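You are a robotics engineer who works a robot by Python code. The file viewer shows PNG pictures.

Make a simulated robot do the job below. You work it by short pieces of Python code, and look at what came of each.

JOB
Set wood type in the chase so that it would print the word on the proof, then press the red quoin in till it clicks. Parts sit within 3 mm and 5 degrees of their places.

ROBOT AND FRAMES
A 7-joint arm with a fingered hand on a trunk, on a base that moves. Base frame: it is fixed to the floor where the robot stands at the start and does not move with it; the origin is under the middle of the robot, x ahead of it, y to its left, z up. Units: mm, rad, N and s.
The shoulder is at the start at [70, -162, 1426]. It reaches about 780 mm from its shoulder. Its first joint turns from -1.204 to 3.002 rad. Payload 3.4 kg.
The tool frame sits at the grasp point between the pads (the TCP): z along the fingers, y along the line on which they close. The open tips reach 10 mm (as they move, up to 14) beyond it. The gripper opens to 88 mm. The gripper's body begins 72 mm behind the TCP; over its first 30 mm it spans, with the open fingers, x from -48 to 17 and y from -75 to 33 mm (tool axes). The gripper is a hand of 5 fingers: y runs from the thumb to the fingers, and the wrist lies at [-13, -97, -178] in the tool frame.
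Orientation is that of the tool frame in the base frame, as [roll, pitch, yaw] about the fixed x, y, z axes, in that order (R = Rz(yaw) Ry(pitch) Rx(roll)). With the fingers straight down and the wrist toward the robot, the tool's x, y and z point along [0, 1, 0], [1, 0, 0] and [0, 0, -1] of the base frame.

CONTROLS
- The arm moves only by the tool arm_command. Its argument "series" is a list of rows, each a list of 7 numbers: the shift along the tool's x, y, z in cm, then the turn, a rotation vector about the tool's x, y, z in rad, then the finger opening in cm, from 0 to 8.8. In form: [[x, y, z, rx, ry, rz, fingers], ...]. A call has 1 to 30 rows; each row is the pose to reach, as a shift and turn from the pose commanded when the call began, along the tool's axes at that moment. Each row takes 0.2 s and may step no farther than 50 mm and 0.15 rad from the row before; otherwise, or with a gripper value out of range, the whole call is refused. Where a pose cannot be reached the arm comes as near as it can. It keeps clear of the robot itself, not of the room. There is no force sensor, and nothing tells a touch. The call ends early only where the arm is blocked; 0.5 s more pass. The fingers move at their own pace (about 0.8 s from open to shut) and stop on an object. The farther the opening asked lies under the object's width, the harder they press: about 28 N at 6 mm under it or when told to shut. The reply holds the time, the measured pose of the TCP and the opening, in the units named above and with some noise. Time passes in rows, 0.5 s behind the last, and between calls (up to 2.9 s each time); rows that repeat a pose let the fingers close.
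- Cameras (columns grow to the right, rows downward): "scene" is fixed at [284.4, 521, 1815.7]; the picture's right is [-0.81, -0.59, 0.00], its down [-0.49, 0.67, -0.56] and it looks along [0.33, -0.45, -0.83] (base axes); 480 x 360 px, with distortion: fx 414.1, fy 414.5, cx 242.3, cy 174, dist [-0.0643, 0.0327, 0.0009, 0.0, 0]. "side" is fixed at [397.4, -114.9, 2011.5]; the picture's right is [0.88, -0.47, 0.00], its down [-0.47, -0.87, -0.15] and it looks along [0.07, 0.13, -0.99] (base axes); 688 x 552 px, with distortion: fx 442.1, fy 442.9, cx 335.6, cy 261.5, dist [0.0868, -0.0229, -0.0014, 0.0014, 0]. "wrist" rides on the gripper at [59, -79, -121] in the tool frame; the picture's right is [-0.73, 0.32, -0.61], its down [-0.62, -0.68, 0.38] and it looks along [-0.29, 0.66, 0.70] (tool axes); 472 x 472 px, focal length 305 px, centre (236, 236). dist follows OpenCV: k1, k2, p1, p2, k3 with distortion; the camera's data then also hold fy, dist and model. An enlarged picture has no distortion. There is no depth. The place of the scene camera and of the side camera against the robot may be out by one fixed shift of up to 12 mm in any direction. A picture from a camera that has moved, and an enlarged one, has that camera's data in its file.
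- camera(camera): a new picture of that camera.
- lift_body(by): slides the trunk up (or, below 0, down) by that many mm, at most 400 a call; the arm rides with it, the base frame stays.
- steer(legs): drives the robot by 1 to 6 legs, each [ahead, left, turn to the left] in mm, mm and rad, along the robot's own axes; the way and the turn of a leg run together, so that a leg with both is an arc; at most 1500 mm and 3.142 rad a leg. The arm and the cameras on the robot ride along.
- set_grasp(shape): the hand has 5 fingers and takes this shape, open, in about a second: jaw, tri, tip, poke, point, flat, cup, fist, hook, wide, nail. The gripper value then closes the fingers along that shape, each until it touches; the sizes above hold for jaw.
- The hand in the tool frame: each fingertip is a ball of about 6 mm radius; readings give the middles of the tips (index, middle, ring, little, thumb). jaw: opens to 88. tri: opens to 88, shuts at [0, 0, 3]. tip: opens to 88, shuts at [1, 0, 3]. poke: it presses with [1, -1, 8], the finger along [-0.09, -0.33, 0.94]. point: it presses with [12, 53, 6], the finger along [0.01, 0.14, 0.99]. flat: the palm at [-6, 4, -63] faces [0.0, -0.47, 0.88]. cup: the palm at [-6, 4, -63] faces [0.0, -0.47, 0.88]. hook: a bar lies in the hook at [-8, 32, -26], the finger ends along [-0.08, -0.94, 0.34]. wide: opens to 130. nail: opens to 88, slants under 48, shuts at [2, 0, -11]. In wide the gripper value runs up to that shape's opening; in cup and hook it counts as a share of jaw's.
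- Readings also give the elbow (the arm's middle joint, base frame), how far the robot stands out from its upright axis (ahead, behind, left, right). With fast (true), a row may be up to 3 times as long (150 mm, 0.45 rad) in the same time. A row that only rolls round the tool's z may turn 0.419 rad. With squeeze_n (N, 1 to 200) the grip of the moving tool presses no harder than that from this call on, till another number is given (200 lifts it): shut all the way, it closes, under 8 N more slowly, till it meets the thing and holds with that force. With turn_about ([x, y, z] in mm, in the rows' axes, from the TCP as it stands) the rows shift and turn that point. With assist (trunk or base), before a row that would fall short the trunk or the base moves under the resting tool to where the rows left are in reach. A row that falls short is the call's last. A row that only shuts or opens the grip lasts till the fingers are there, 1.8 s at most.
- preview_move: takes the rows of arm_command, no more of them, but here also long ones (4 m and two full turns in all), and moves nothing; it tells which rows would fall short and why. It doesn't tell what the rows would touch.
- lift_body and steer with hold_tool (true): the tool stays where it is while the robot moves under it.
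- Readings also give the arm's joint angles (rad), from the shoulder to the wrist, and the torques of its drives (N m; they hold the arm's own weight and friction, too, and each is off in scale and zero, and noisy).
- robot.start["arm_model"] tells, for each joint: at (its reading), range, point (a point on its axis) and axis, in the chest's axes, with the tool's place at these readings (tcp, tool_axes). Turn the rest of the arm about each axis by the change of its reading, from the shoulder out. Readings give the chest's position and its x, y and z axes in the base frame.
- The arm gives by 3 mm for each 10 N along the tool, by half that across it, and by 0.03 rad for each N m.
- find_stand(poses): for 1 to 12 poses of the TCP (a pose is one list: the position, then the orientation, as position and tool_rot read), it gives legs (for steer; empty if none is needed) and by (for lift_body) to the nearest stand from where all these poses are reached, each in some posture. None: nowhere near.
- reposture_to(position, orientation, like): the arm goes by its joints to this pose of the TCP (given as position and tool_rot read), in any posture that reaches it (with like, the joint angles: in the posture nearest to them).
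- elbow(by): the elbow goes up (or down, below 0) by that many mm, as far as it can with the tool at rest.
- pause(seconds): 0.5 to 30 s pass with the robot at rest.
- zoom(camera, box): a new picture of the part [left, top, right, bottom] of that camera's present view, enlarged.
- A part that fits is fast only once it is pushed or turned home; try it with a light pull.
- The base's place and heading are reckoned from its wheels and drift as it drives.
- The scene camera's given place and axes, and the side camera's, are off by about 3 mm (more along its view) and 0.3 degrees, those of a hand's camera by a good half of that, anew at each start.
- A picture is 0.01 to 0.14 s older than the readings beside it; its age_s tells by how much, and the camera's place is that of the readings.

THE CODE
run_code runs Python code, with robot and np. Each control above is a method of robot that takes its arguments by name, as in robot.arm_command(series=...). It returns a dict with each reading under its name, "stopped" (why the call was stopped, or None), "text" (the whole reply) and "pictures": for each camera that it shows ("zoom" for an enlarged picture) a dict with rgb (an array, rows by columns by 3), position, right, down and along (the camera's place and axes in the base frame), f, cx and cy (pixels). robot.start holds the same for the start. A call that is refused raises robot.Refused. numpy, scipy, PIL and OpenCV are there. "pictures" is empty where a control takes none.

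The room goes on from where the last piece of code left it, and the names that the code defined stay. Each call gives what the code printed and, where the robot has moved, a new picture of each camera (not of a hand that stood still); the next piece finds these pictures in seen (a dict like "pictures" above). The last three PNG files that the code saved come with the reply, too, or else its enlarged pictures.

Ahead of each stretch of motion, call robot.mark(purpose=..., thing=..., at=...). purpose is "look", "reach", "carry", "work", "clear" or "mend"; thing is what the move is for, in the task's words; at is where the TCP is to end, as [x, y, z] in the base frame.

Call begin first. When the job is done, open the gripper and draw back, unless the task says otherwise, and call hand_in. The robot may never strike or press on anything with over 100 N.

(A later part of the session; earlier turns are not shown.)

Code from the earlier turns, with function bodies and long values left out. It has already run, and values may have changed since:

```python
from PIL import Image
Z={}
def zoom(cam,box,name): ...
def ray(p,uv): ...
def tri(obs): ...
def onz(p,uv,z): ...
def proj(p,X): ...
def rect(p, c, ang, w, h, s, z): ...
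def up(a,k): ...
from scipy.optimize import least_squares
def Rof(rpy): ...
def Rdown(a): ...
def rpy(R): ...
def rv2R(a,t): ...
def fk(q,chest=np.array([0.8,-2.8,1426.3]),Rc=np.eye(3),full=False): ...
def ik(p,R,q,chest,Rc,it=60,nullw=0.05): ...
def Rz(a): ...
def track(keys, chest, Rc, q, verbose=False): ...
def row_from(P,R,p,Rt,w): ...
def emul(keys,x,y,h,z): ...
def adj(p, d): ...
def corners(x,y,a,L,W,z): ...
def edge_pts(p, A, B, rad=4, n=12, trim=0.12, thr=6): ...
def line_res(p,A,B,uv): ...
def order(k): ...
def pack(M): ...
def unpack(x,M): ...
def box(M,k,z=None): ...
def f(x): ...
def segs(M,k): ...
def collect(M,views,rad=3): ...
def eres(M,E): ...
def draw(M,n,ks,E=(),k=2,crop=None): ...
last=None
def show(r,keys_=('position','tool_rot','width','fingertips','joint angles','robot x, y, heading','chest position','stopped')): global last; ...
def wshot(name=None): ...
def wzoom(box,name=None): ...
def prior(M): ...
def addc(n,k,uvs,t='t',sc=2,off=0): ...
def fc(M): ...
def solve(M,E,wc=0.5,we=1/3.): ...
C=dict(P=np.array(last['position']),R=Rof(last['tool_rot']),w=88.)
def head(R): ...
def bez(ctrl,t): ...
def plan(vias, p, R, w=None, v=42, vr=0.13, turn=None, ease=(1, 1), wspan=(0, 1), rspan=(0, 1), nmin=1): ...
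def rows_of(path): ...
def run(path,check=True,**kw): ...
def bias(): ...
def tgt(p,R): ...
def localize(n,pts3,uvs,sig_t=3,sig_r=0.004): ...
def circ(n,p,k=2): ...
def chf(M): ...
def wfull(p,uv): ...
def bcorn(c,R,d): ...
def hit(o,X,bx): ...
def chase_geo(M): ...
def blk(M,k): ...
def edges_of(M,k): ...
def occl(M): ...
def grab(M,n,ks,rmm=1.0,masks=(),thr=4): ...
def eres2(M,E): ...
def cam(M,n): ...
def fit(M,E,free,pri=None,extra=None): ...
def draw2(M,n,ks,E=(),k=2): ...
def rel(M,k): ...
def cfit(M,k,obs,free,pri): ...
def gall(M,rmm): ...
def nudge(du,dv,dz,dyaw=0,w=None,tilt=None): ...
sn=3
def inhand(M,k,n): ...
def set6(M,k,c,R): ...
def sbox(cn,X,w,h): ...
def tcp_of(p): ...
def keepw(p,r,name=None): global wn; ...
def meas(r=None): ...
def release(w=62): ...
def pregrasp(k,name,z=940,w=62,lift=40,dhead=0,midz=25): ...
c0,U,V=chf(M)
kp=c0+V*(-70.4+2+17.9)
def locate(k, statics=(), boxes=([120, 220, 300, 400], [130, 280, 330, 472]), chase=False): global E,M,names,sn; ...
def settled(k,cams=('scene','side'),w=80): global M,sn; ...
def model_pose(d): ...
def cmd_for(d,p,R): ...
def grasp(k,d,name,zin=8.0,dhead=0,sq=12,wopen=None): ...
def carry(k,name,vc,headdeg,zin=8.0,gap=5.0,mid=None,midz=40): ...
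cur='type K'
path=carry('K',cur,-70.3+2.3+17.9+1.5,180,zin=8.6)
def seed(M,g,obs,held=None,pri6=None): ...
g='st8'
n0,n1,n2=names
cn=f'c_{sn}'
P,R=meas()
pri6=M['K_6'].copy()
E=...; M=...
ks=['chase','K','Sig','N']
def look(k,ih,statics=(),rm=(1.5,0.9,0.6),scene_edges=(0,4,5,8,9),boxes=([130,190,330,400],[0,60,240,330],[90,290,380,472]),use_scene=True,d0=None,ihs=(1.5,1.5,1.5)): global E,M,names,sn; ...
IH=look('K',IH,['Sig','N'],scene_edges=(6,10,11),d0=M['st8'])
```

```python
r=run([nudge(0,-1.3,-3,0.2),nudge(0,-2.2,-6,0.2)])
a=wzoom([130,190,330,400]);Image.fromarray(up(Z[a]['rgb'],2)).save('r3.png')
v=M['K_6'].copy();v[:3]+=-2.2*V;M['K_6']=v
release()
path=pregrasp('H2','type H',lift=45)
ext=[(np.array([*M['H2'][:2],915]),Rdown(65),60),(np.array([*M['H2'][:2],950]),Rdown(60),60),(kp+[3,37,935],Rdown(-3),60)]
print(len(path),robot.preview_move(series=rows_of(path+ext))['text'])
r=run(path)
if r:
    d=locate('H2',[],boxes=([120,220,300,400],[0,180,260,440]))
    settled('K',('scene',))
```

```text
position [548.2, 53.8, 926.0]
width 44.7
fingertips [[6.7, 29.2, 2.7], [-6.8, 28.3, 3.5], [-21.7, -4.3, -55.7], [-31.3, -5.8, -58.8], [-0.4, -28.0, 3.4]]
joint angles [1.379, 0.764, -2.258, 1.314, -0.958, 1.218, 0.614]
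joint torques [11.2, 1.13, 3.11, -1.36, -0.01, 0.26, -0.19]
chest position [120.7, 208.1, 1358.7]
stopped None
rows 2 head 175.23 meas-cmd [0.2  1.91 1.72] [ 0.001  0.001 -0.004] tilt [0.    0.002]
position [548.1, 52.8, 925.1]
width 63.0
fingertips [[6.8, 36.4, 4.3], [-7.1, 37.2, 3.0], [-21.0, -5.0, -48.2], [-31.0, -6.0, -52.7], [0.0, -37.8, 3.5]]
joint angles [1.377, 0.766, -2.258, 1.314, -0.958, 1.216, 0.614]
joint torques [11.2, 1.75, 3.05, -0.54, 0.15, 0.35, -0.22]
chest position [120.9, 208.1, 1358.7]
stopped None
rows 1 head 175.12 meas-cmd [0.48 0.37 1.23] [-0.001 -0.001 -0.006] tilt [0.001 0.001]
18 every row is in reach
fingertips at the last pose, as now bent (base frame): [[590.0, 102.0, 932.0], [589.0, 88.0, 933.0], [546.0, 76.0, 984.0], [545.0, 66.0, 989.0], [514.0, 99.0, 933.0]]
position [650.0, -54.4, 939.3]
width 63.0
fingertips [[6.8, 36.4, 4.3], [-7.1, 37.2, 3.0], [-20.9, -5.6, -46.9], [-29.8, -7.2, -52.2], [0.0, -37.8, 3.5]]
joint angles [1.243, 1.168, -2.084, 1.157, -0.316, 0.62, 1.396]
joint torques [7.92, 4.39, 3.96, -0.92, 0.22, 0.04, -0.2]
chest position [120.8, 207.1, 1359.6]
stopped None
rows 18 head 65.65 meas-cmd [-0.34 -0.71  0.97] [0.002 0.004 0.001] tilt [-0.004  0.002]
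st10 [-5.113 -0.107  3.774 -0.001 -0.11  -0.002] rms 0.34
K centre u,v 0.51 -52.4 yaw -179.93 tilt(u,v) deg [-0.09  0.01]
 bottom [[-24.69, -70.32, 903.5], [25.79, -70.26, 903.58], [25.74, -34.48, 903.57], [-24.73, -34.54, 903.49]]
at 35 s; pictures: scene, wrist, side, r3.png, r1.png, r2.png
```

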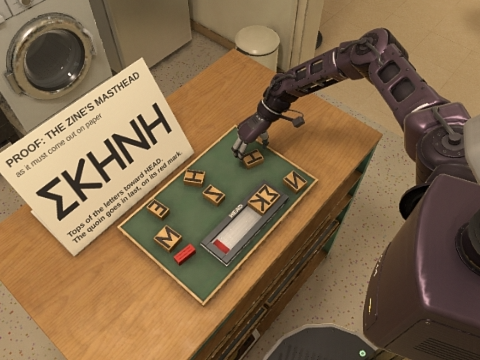

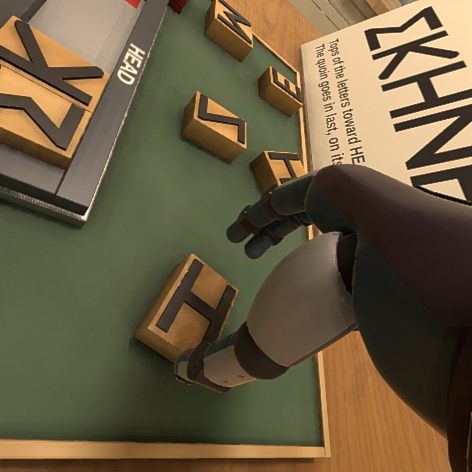

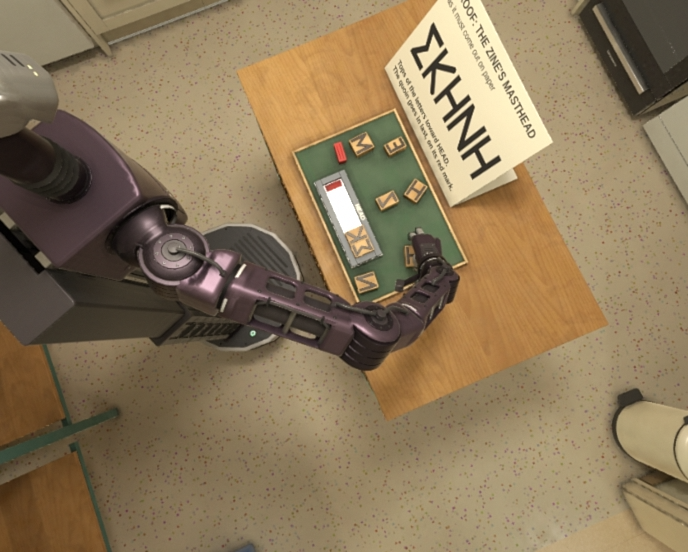

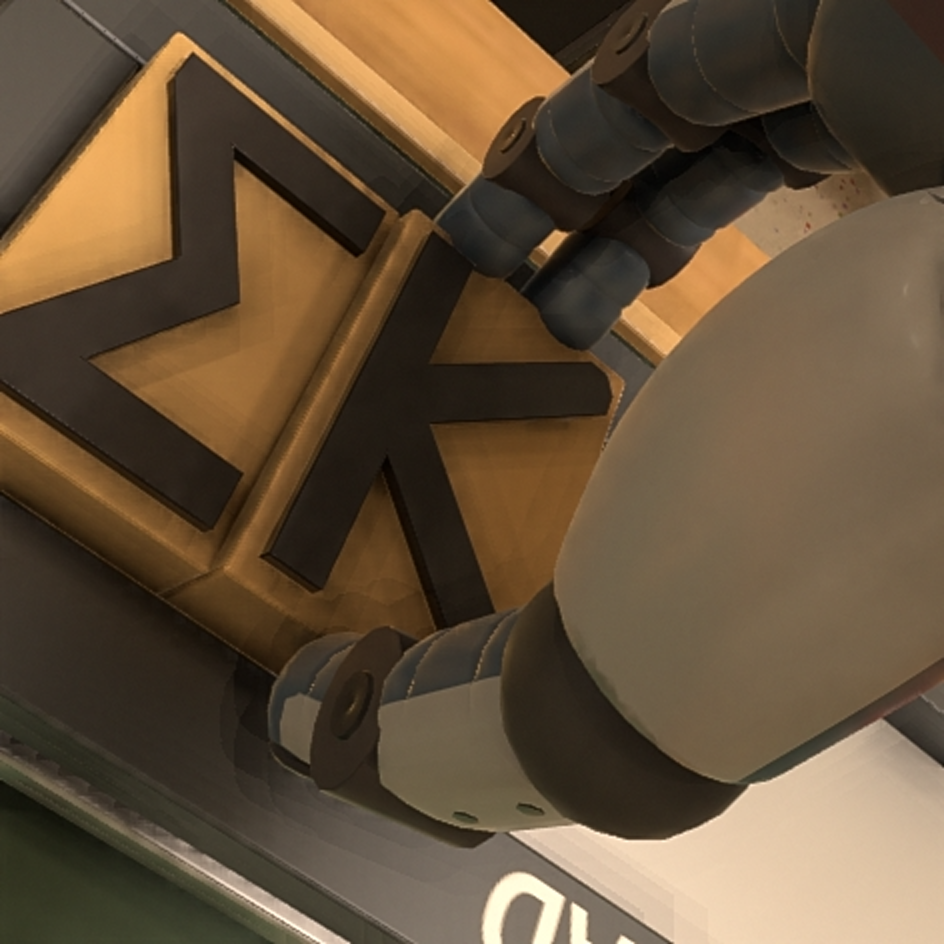

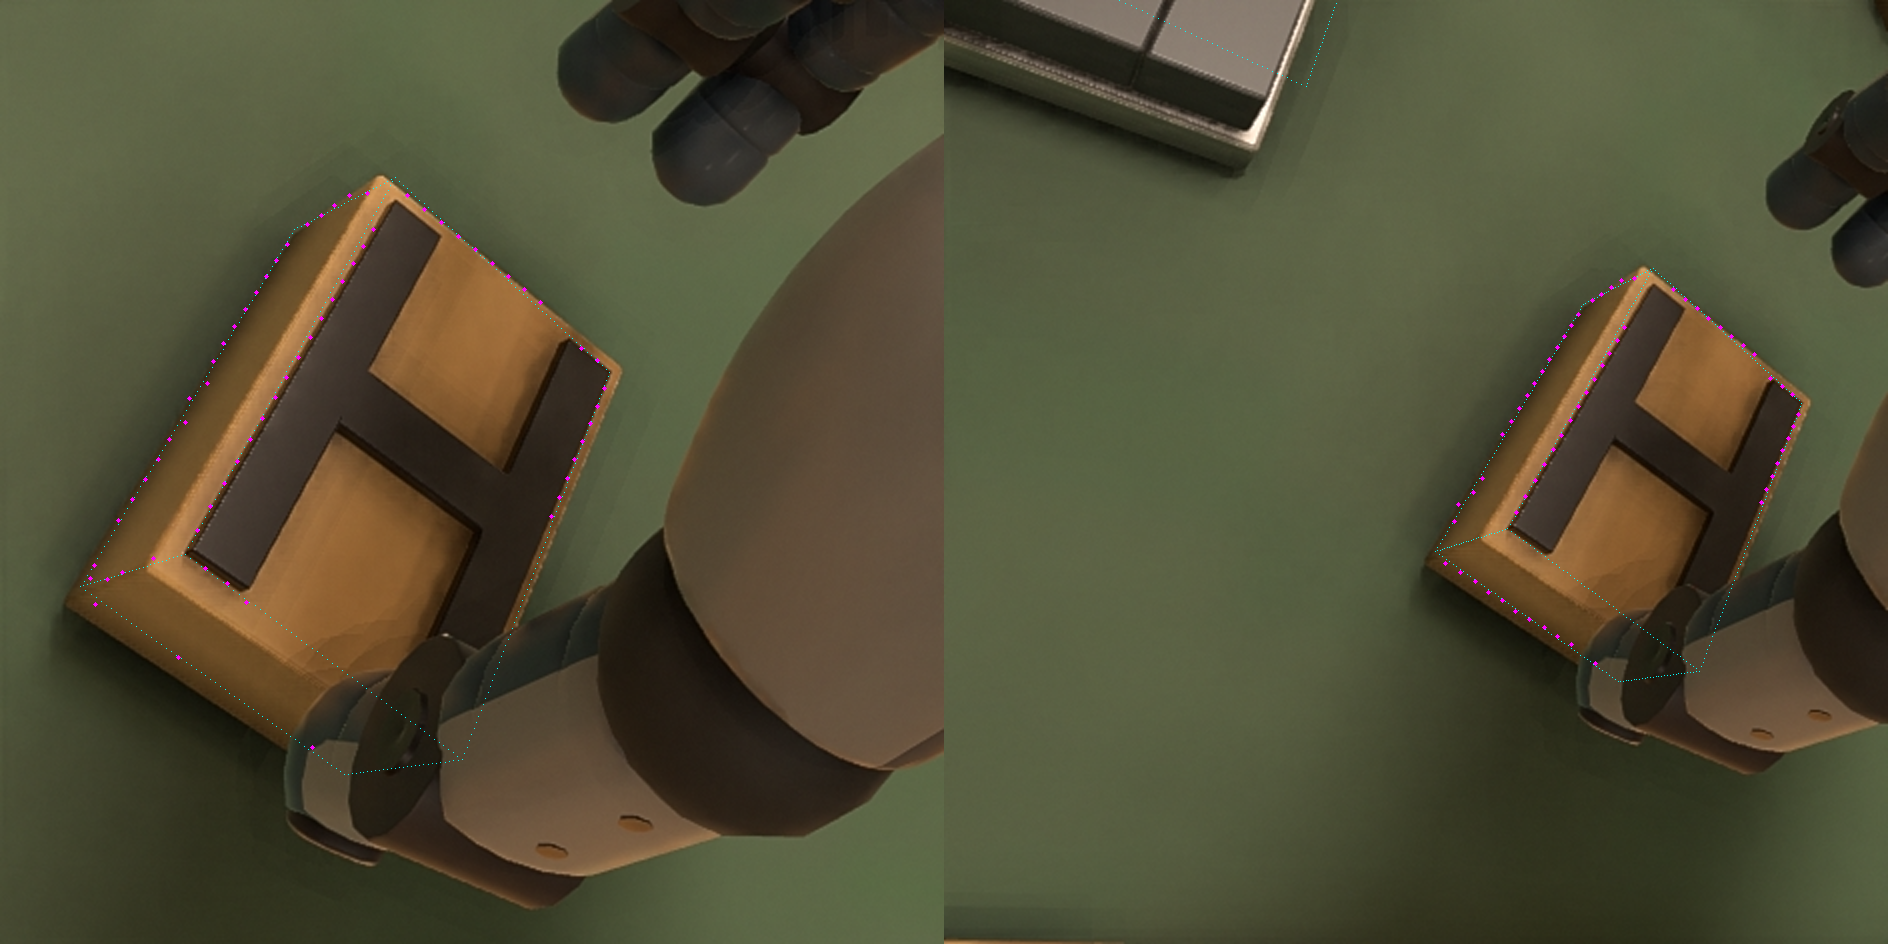

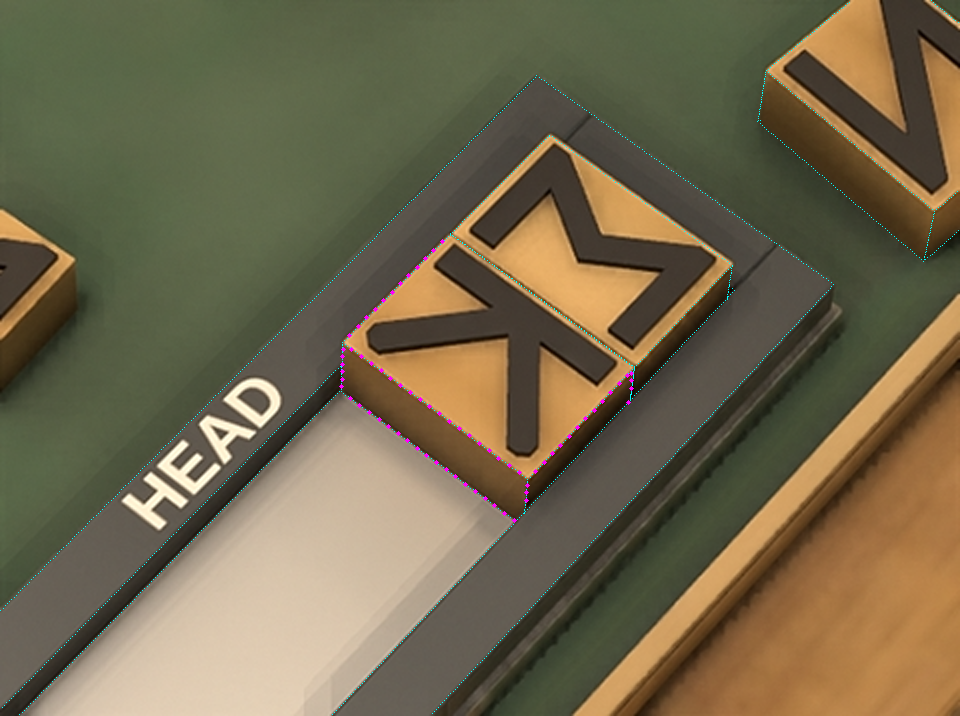

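```python
M['wrist']=M['wrist']+np.array([-1.85,0,0,0,0,0]);D0=np.array([0.15,2.4,0,0,0,0])
def fit(M,E,free,pri=None,extra=None):
    sub={k:M[k] for k in free}
    def f(x):
        Mx={**M,**unpack(x,sub)}
        r=[v/0.25/np.sqrt(max(1,len(v)/4)) for v in eres2(Mx,E)]
        r=[np.sign(v)*0.7*np.sqrt(2*(np.sqrt(1+(v/0.7)**2)-1)+1e-14) for v in r]
        for k,(mu,sg) in (pri or {}).items():r.append((Mx[k]-mu)/sg)
        if extra:r.append(extra(Mx))
        return np.concatenate(r)
    s=least_squares(f,pack(sub),x_scale='jac')
    return {**M,**unpack(s.x,sub)},s
def locate(k,statics=(),boxes=([120,220,300,400],[130,280,330,472]),chase=False,rm=(1.2,0.8,0.5)):
    global M,sn,E,names
    sn+=1;g=f'st{sn}';names=[wzoom(b) for b in boxes]
    for n in names:Z[n]['stop']=g
    M[g]=D0.copy();ks=[k]+list(statics)+(['chase'] if chase else [])
    # coarse: silhouette edges against the green floor first
    for j,rmm in enumerate((2.5,)+tuple(rm)):
        E=sum([grab(M,n,ks,rmm) for n in names],[])
        if j==0:E=[e for e in E if e[1]=='chase' or e[2]>=4]
        M,s=fit(M,E,[g],{g:(D0,np.array([1.5,1.5,1.,.003,.003,.003]))})
    print(g,M[g],'rms',np.sqrt(np.mean(np.concatenate(eres2(M,E))**2)).round(2))
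    Image.fromarray(np.hstack([draw2(M,n,[k,'chase']+list(statics),E) for n in names[:2]])).save('r1.png')
    return M[g]
d=locate('H2',['K','Sig'],boxes=([120,220,300,400],[0,0,240,240]),chase=True)
print(inhand(M,'H2',names[0])[0])
```

```text
st12 [ 0.483  2.766 -0.638  0.004  0.001 -0.001] rms 0.25
[-1.229 -1.505 33.075]
at 35 s; pictures: r1.png
```

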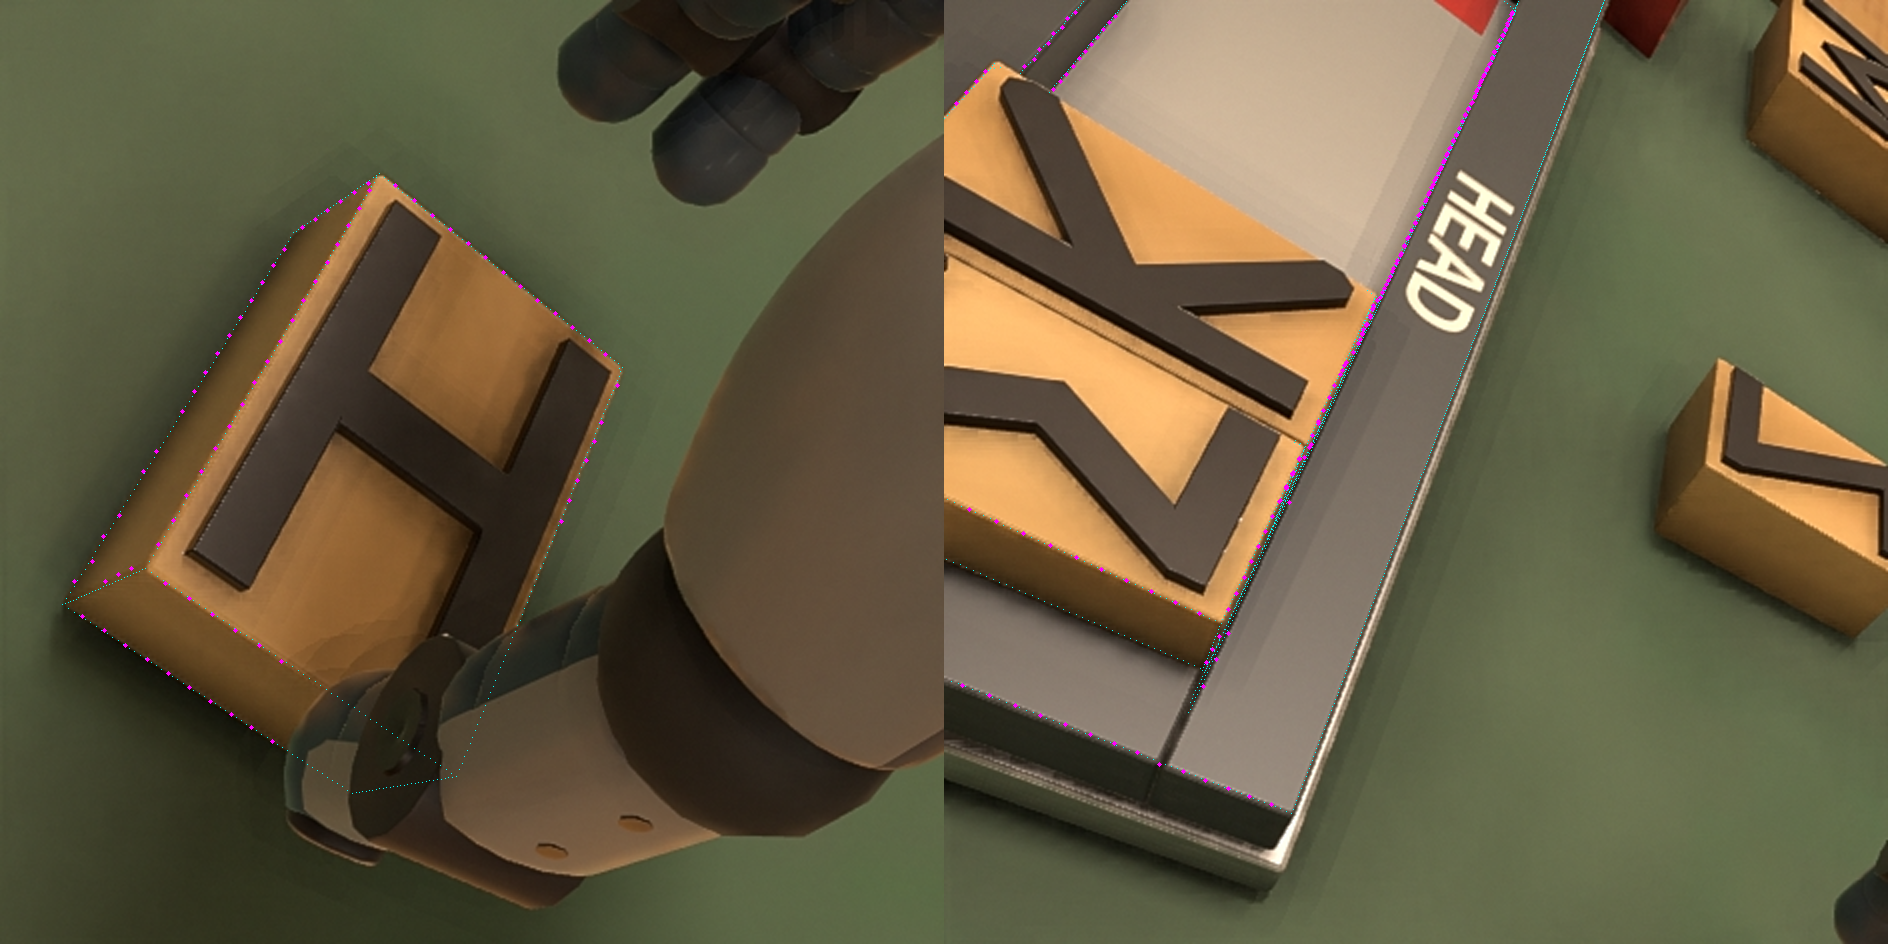

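```python
def carry(k,name,vc,headdeg,zin=8.0,gap=4.5,mid=None,midz=40,lift=50):
    c0,U,V=chf(M);goal=c0+V*vc+[0,0,M['chd'][3]+gap+10.3+zin]
    robot.mark(purpose='carry',thing=name,at=list(c0+V*vc+[0,0,924]-D0[:3]))
    p,R=tgt(goal-D0[:3],Rdown(np.degrees(M['ch'][2])+headdeg))
    m=(C['P']+p)/2+[0,0,midz] if mid is None else np.array(mid)
    return plan([C['P']+[0,0,lift],m,p+[0,0,25]],p,R,v=40,rspan=(0.12,0.95))
cur='type H'
IH=grasp('H2',d,cur,zin=7.6)
a=wzoom([130,190,330,400]);Image.fromarray(up(Z[a]['rgb'],2)).save('r3.png')
assert 42<last['width']<49
r=run(carry('H2',cur,-13.1,0))
IH=look('H2',IH,['K','Sig','H1'],rm=(2.0,1.2,0.8,0.5),d0=D0)
```

```text
position [651.1, -55.6, 913.7]
width 45.2
fingertips [[6.8, 29.9, 2.7], [-8.1, 28.7, 3.5], [-20.7, -7.0, -51.8], [-29.7, -7.6, -55.6], [0.0, -29.4, 2.9]]
joint angles [1.134, 1.114, -2.028, 1.068, -0.246, 0.614, 1.316]
joint torques [8.55, 4.54, 3.68, -1.06, 0.22, 0.11, -0.15]
chest position [120.5, 207.0, 1359.6]
stopped None
rows 5 head 65.2 meas-cmd [-0.99  1.3   0.51] [-0.002  0.001 -0.002] tilt [ 0.003 -0.007]
NOT RUN would fall short: row 9, 10, 11, 12 (row 9: joint 5, 7 at its end (1 is at the shoulder); short by 5.0 mm and 0.035 rad; another posture of the arm reaches the last pose; with assist the robot looks for a place from which the rows are in reach)
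fingertips at the last pose, as now bent (base frame): [[583.0, 98.0, 934.0], [581.0, 83.0, 934.0], [545.0, 73.0, 989.0], [544.0, 64.0, 993.0], [524.0, 96.0, 934.0]]
st13 [ 0.724  1.388 -0.358 -0.002 -0.004 -0.008]
H2 centre u,v 110.64 -153.75 yaw 68.35 tilt(u,v) deg [ 1.39 -0.27]
 bottom [[102.23, -123.3, 895.59], [83.61, -170.22, 895.82], [118.54, -184.09, 894.9], [137.16, -137.18, 894.67]]
 in hand [-0.54  1.03  7.87] rms 0.3 edges [('w', 0, 18), ('w', 1, 4), ('w', 4, 17), ('w', 5, 6), ('w', 8, 6), ('w', 9, 3), ('c', 0, 18), ('c', 4, 18), ('c', 8, 5), ('c', 9, 6)]
at 37 s; pictures: scene, wrist, side, r3.png, r1.png
```

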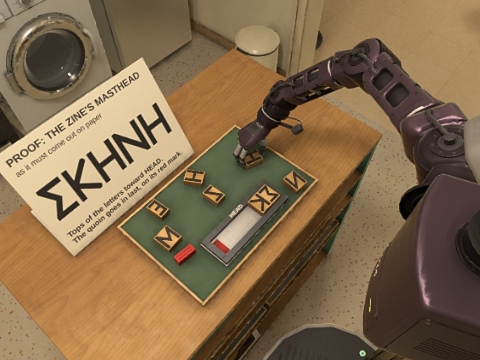

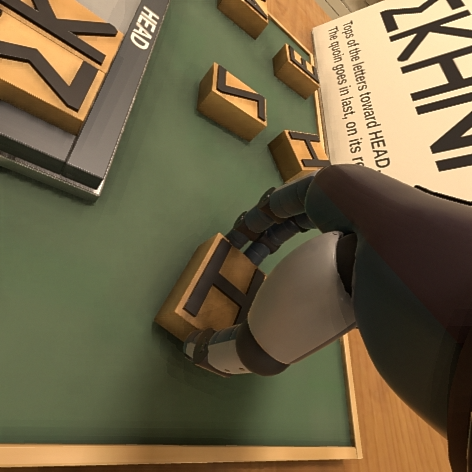

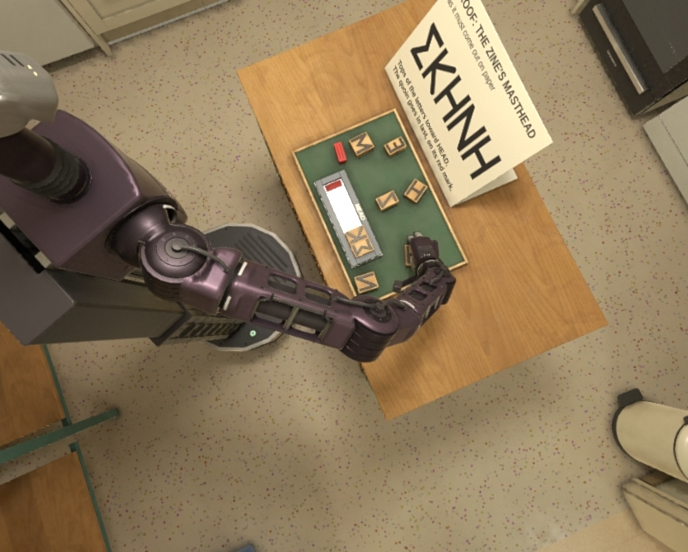

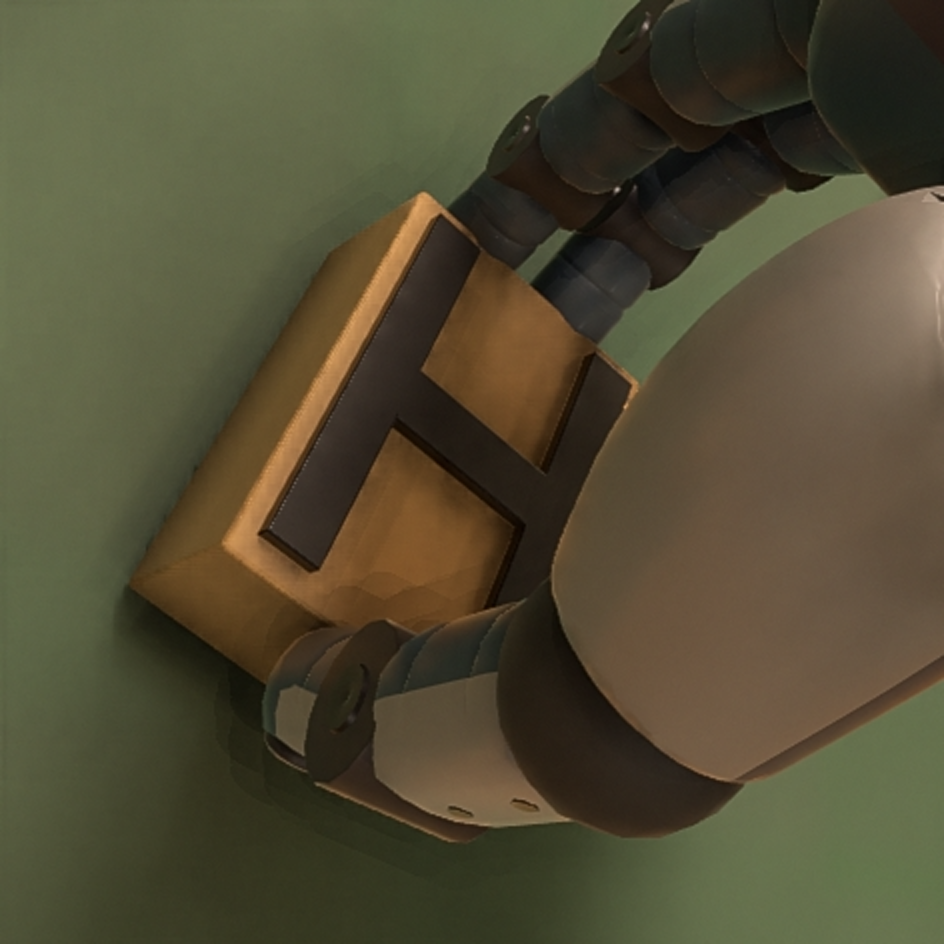

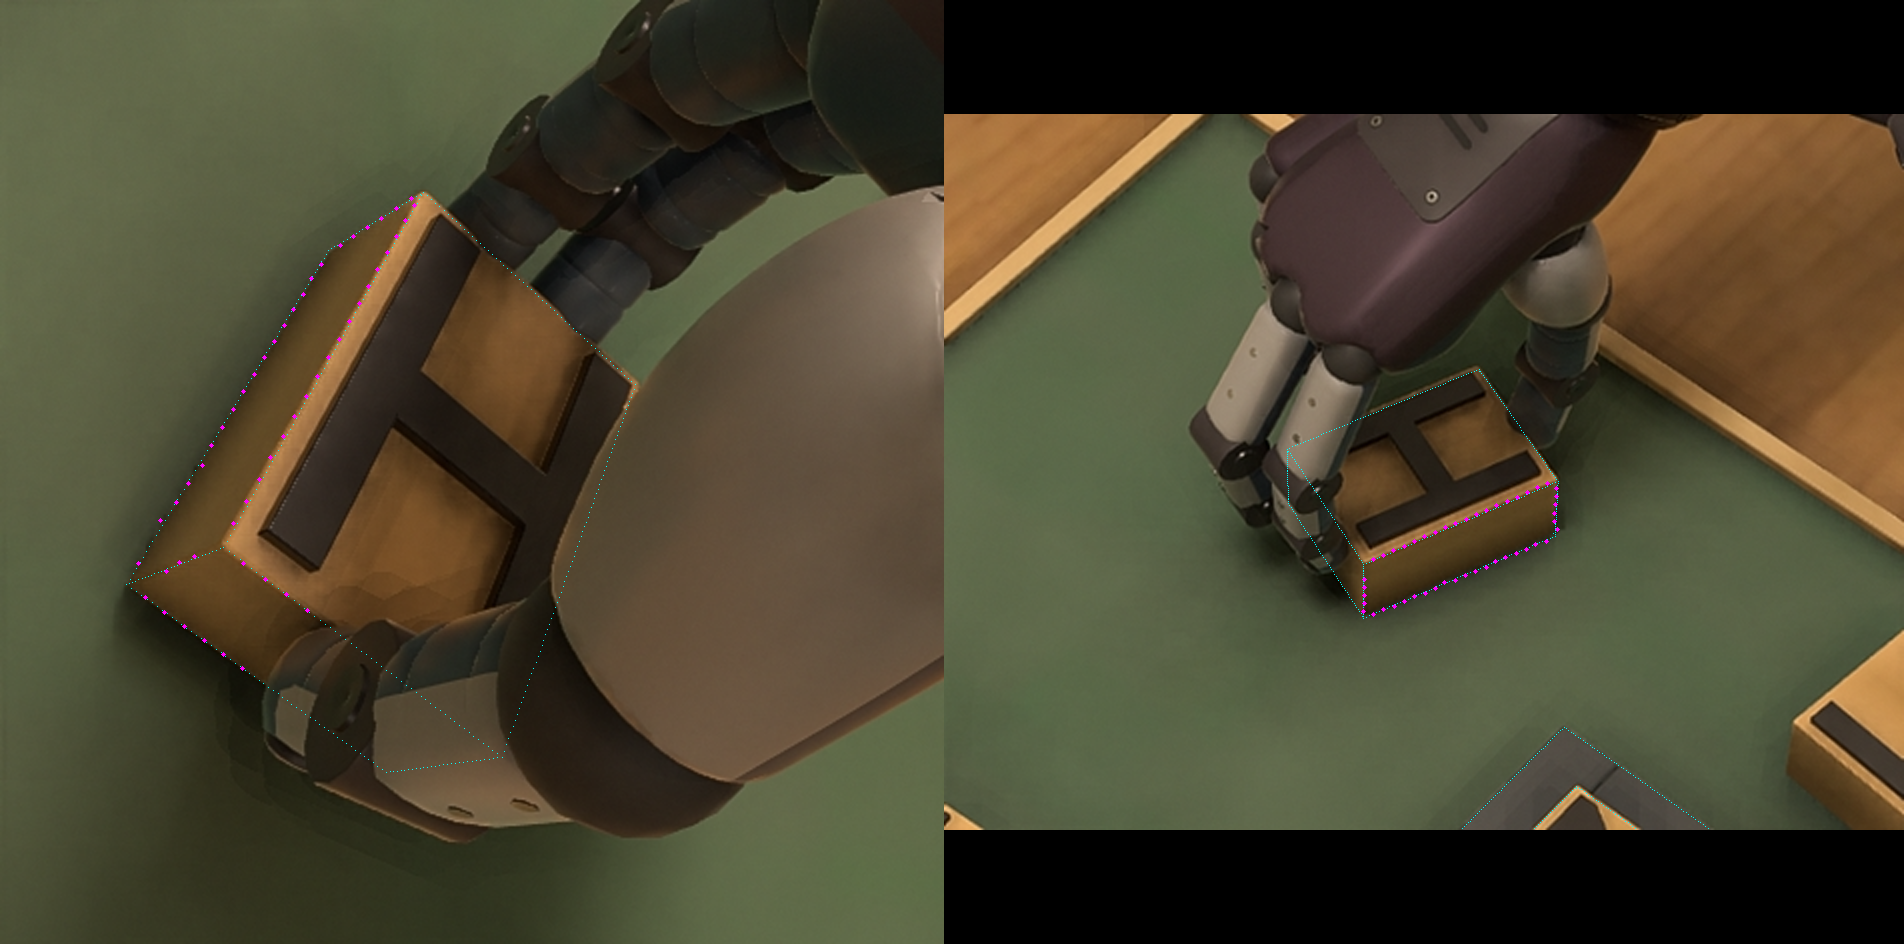

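```python
c0,U,V=chf(M);A0=np.degrees(M['ch'][2])
def slot(v,z):return c0+V*v+[0,0,z]-D0[:3]
def kp_(k,z):return np.array([*M[k][:2],z])-D0[:3]
rest=[(slot(-15,924),Rdown(A0),60),(slot(-15,950),Rdown(A0),60),(kp_('N',914),Rdown(-10.4),60),(slot(26,937),Rdown(A0),60),(slot(26,924),Rdown(A0),60),(kp_('H1',940),Rdown(27.3),60),(kp_('H1',914),Rdown(27.3),60),(slot(65,937),Rdown(A0),60),(slot(65,924),Rdown(A0),60),(kp_('Q',914),Rdown(78.4),60),(slot(94,937),Rdown(A0),60),(slot(94,920),Rdown(A0),60)]
p,R=tgt(slot(-13.1,M['chd'][3]+4.5+10.3+7.7),Rdown(A0))
cands={}
for nm,(mo,rs) in dict(a=((0,0,40),(0.12,0.95)),b=((0,0,40),(0.05,0.7)),c=((0,0,40),(0.3,0.95)),d=((-30,-20,40),(0.1,0.9)),e=((30,20,40),(0.1,0.9)),f=((0,0,25),(0.05,0.85)),g=((0,0,70),(0.1,0.9)),h=((30,20,40),(0.05,0.6)),i=((-30,-20,40),(0.35,0.95))).items():
    path=plan([C['P']+[0,0,50],(C['P']+p)/2+mo,p+[0,0,25]],p,R,v=40,rspan=rs);cands[nm]=path
    print(nm,len(path),robot.preview_move(series=rows_of(path+rest))['text'].split('\n')[0][:170])
```

```text
a 12 would fall short: row 9, 10, 11, 12, 13, 14, 15, 16, 17, 18, 20, 21, 22, 23, 24 (row 9: joint 5, 7 at its end (1 is at the shoulder); short by 5.0 mm and 0.035 rad; anoth
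b 13 would fall short: row 10, 11, 12, 13, 14, 15, 16, 17, 18, 19, 21, 22, 23, 24, 25 (row 10: joint 5, 7 at its end (1 is at the shoulder); short by 18.0 mm and 0.14 rad; ano
c 13 would fall short: row 10, 11, 12, 13, 14, 15, 16, 17, 18, 19, 21, 22, 23, 24, 25 (row 10: joint 5, 7 at its end (1 is at the shoulder); short by 6.0 mm and 0.052 rad; ano
d 13 would fall short: row 10, 11, 12, 13, 14, 15, 16, 17, 18, 19, 21, 22, 23, 24, 25 (row 10: joint 5, 7 at its end (1 is at the shoulder); short by 8.0 mm and 0.052 rad; ano
e 13 would fall short: row 10, 11, 12, 13, 14, 15, 16, 17, 18, 19, 21, 22, 23, 24, 25 (row 10: joint 5, 7 at its end (1 is at the shoulder); short by 13.0 mm and 0.087 rad; an
f 13 every row is in reach
g 13 would fall short: row 10, 11, 12, 13, 14, 15, 16, 17, 18, 19, 21, 22, 23, 24, 25 (row 10: joint 5, 6, 7 at its end (1 is at the shoulder); short by 11.0 mm and 0.07 rad; 
h 14 every row is in reach
i 14 would fall short: row 11, 12, 13, 14, 15, 16, 17, 18, 19, 20, 22, 23, 24, 25, 26 (row 11: joint 5, 7 at its end (1 is at the shoulder); short by 6.0 mm and 0.052 rad; ano
at 37 s; pictures: scene, wrist, side
```

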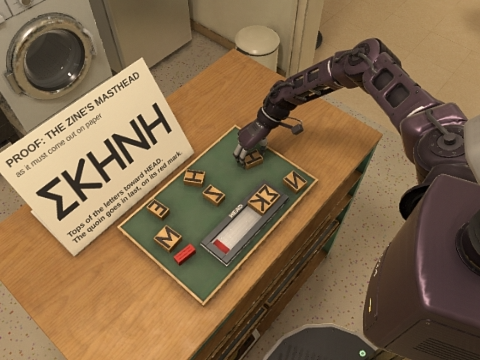

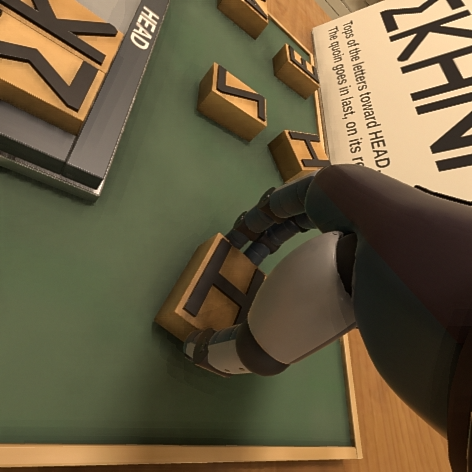

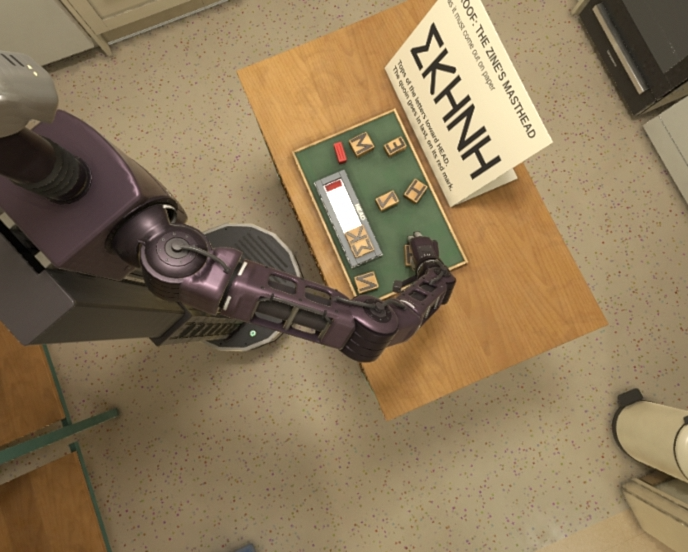

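```python
for mo in[(0,0,20),(0,0,30),(20,15,20),(20,15,30),(40,30,25),(40,30,40)]:
    o=[]
    for rs in[(0.05,0.6),(0.05,0.72),(0.05,0.85),(0.1,0.95)]:
        path=plan([C['P']+[0,0,42],(C['P']+p)/2+mo,p+[0,0,20]],p,R,v=40,rspan=rs);cands[(mo,rs)]=path
        o.append(robot.preview_move(series=rows_of(path+rest))['text'][:24])
    print(mo,o)
for q in cands[((20,15,30),(0.05,0.72))]:print(q[0].round(),round(head(q[1])))
```

```text
(0, 0, 20) ['every row is in reach\nfi', 'every row is in reach\nfi', 'every row is in reach\nfi', 'every row is in reach\nfi']
(0, 0, 30) ['every row is in reach\nfi', 'every row is in reach\nfi', 'every row is in reach\nfi', 'every row is in reach\nfi']
(20, 15, 20) ['every row is in reach\nfi', 'every row is in reach\nfi', 'every row is in reach\nfi', 'every row is in reach\nfi']
(20, 15, 30) ['every row is in reach\nfi', 'every row is in reach\nfi', 'every row is in reach\nfi', 'every row is in reach\nfi']
(40, 30, 25) ['every row is in reach\nfi', 'every row is in reach\nfi', 'every row is in reach\nfi', 'every row is in reach\nfi']
(40, 30, 40) ['every row is in reach\nfi', 'every row is in reach\nfi', 'every row is in reach\nfi', 'every row is in reach\nfi']
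[650. -54. 927.] 64
[646. -44. 942.] 57
[642. -32. 949.] 50
[637. -20. 952.] 43
[632. -10. 954.] 36
[626.   1. 955.] 28
[621.  11. 955.] 21
[614.  22. 955.] 14
[607.  33. 955.] 7
[597.  46. 955.] -1
[577.  69. 954.] -4
[557.  89. 946.] -4
[553.  92. 936.] -4
at 37 s; pictures: scene, wrist, side
```

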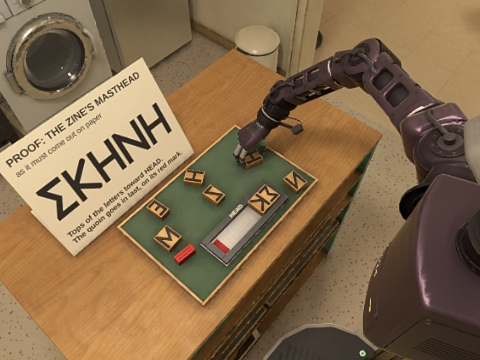

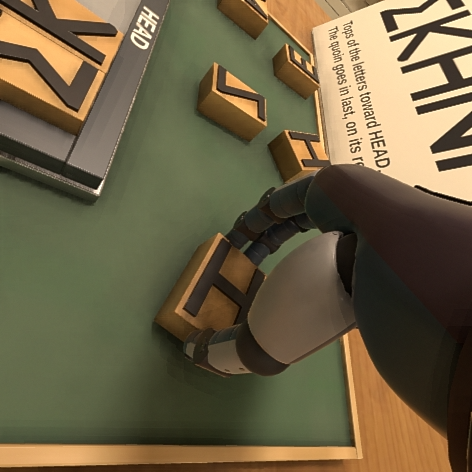

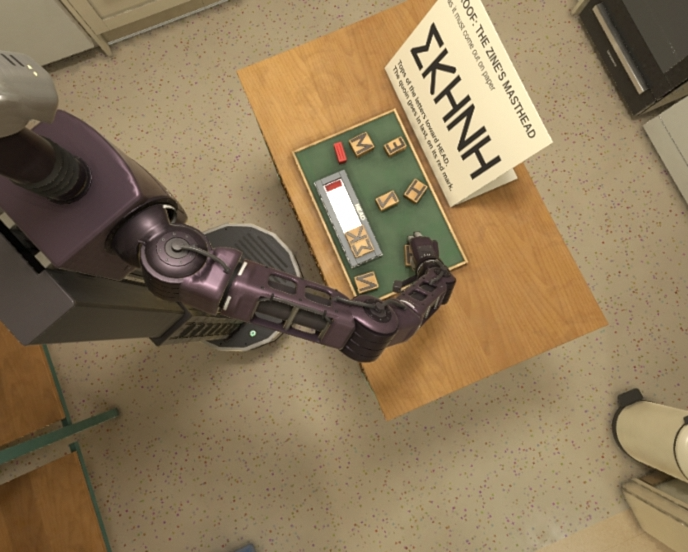

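```python
robot.mark(purpose='carry',thing=cur,at=list(slot(-15,924)))
p,R=tgt(slot(-12.0,M['chd'][3]+4.5+10.3+7.7),Rdown(A0))
path=plan([C['P']+[0,0,42],(C['P']+p)/2+[20,15,25],p+[3,0,20],p+[0,0,14]],p,R,v=36,rspan=(0.05,0.75))
for q in path[-5:]:print((q[0]-p).round(1))
assert robot.preview_move(series=rows_of(path+rest))['text'].startswith('every')
r=run(path)
IH=look('H2',IH,['K','Sig','H1'],rm=(2.0,1.2,0.8,0.5),d0=D0)
```

```text
[ 51.3 -50.7  16.1]
[ 40.1 -36.5  16.6]
[ 19.  -15.   17.5]
[ 0.8 -0.3 10.5]
[0. 0. 0.]
position [552.5, 96.4, 936.8]
width 44.5
fingertips [[6.8, 29.9, 2.7], [-6.2, 29.3, 3.3], [-21.7, -3.7, -54.7], [-30.6, -5.0, -59.2], [0.0, -29.4, 2.9]]
joint angles [1.091, 1.018, -2.025, 2.11, 0.133, -1.232, 2.023]
joint torques [8.17, 3.89, 3.5, 1.35, -0.52, -0.15, -0.23]
chest position [119.5, 207.2, 1361.5]
stopped None
rows 13 head -4.15 meas-cmd [-0.48  2.86  1.73] [0.002 0.001 0.004] tilt [0.    0.004]
st14 [-0.065  1.493 -0.323  0.001  0.     0.001]
H2 centre u,v 1.65 -11.77 yaw -0.53 tilt(u,v) deg [-0.12 -1.2 ]
 bottom [[27.08, 7.01, 919.34], [-23.39, 7.47, 919.24], [-23.74, -30.11, 918.46], [26.73, -30.58, 918.55]]
 in hand [-0.49  1.4   8.41] rms 0.16 edges [('w', 0, 18), ('w', 1, 4), ('w', 4, 18), ('w', 5, 6), ('w', 8, 6), ('w', 9, 6), ('c', 0, 18), ('c', 4, 18), ('c', 5, 9), ('c', 8, 5), ('c', 9, 6)]
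at 41 s; pictures: scene, wrist, side, r1.png
```

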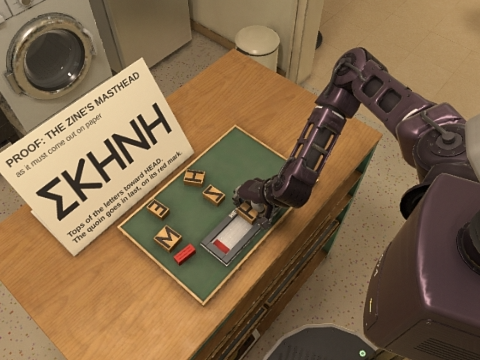

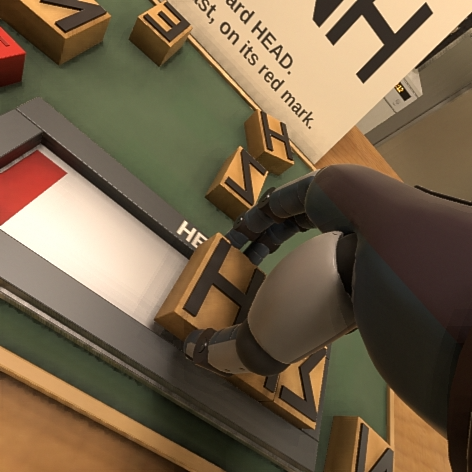

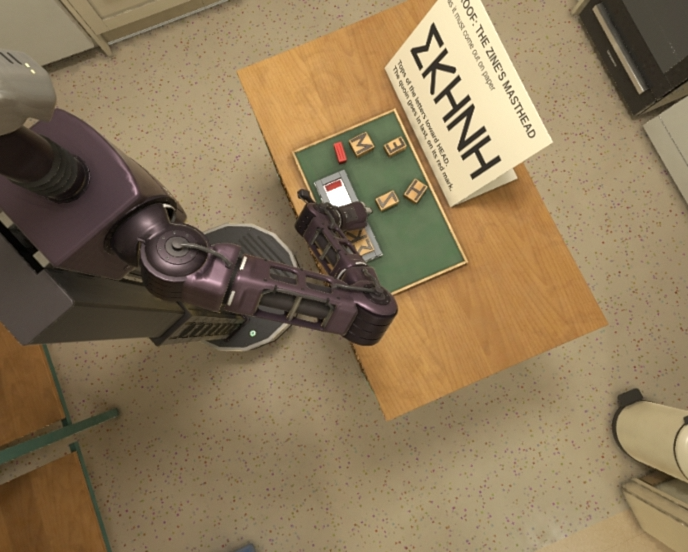

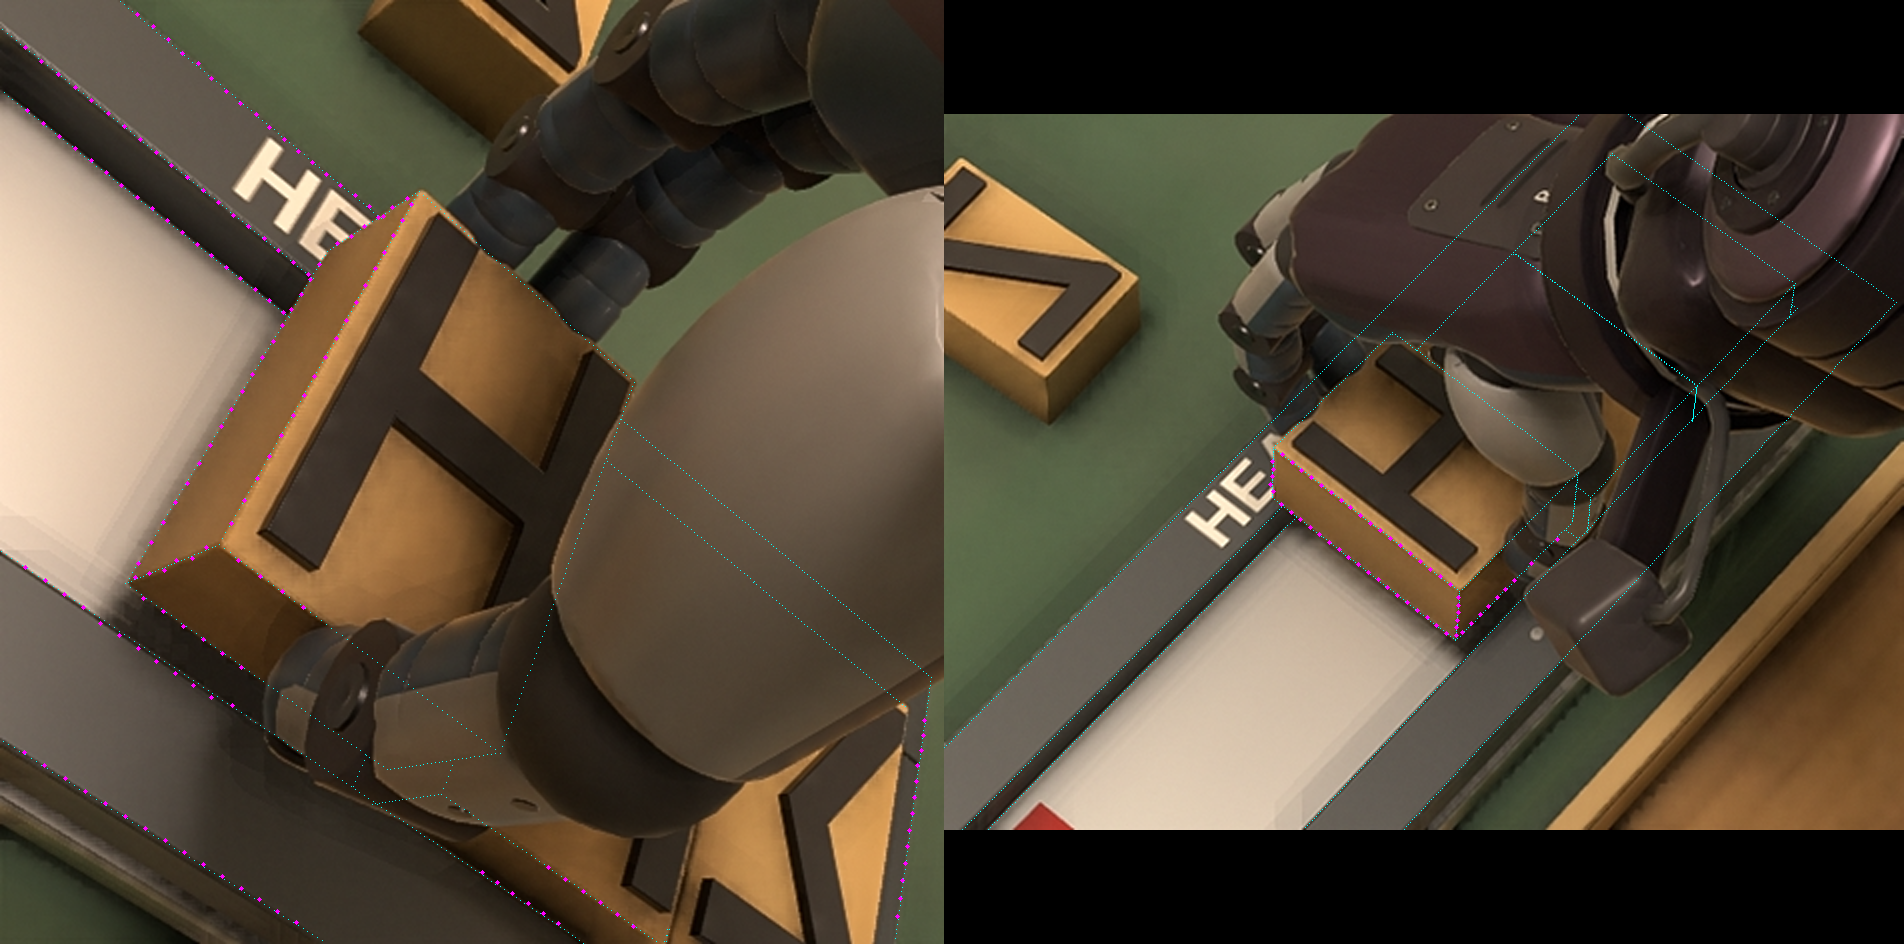

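```python
r=run([nudge(-1.55,-1.2,-1.3,0.5),nudge(-1.55,-1.8,-4.3,0.5),nudge(-1.55,-1.8,-8,0.5)])
IH=look('H2',IH,['K','Sig','H1'],d0=M[f'st{sn}'])
```

```text
position [551.1, 93.2, 928.8]
width 44.5
fingertips [[6.8, 29.9, 2.7], [-6.2, 29.3, 3.3], [-21.7, -3.7, -54.7], [-30.6, -5.0, -59.2], [0.0, -29.4, 2.9]]
joint angles [1.105, 1.011, -2.061, 2.096, 0.119, -1.218, 2.051]
joint torques [7.24, 2.93, 3.55, 1.38, -0.46, -0.27, -0.22]
chest position [119.8, 206.5, 1358.5]
stopped None
rows 3 head -4.07 meas-cmd [0.69 1.49 1.4 ] [ 0.004  0.001 -0.004] tilt [0.    0.006]
st15 [-0.945  2.037 -0.395 -0.     0.     0.001]
H2 centre u,v 0.35 -14.31 yaw -0.54 tilt(u,v) deg [ 0.54 -2.37]
 bottom [[25.67, 4.67, 910.36], [-24.8, 5.14, 910.86], [-25.17, -32.43, 909.31], [25.3, -32.9, 908.81]]
 in hand [-0.44  1.31  9.07] rms 0.18 edges [('w', 0, 18), ('w', 1, 4), ('w', 4, 18), ('w', 5, 5), ('w', 8, 6), ('w', 9, 6), ('c', 0, 18), ('c', 4, 13), ('c', 5, 7), ('c', 8, 4), ('c', 9, 6)]
at 42 s; pictures: scene, wrist, side, r1.png
```

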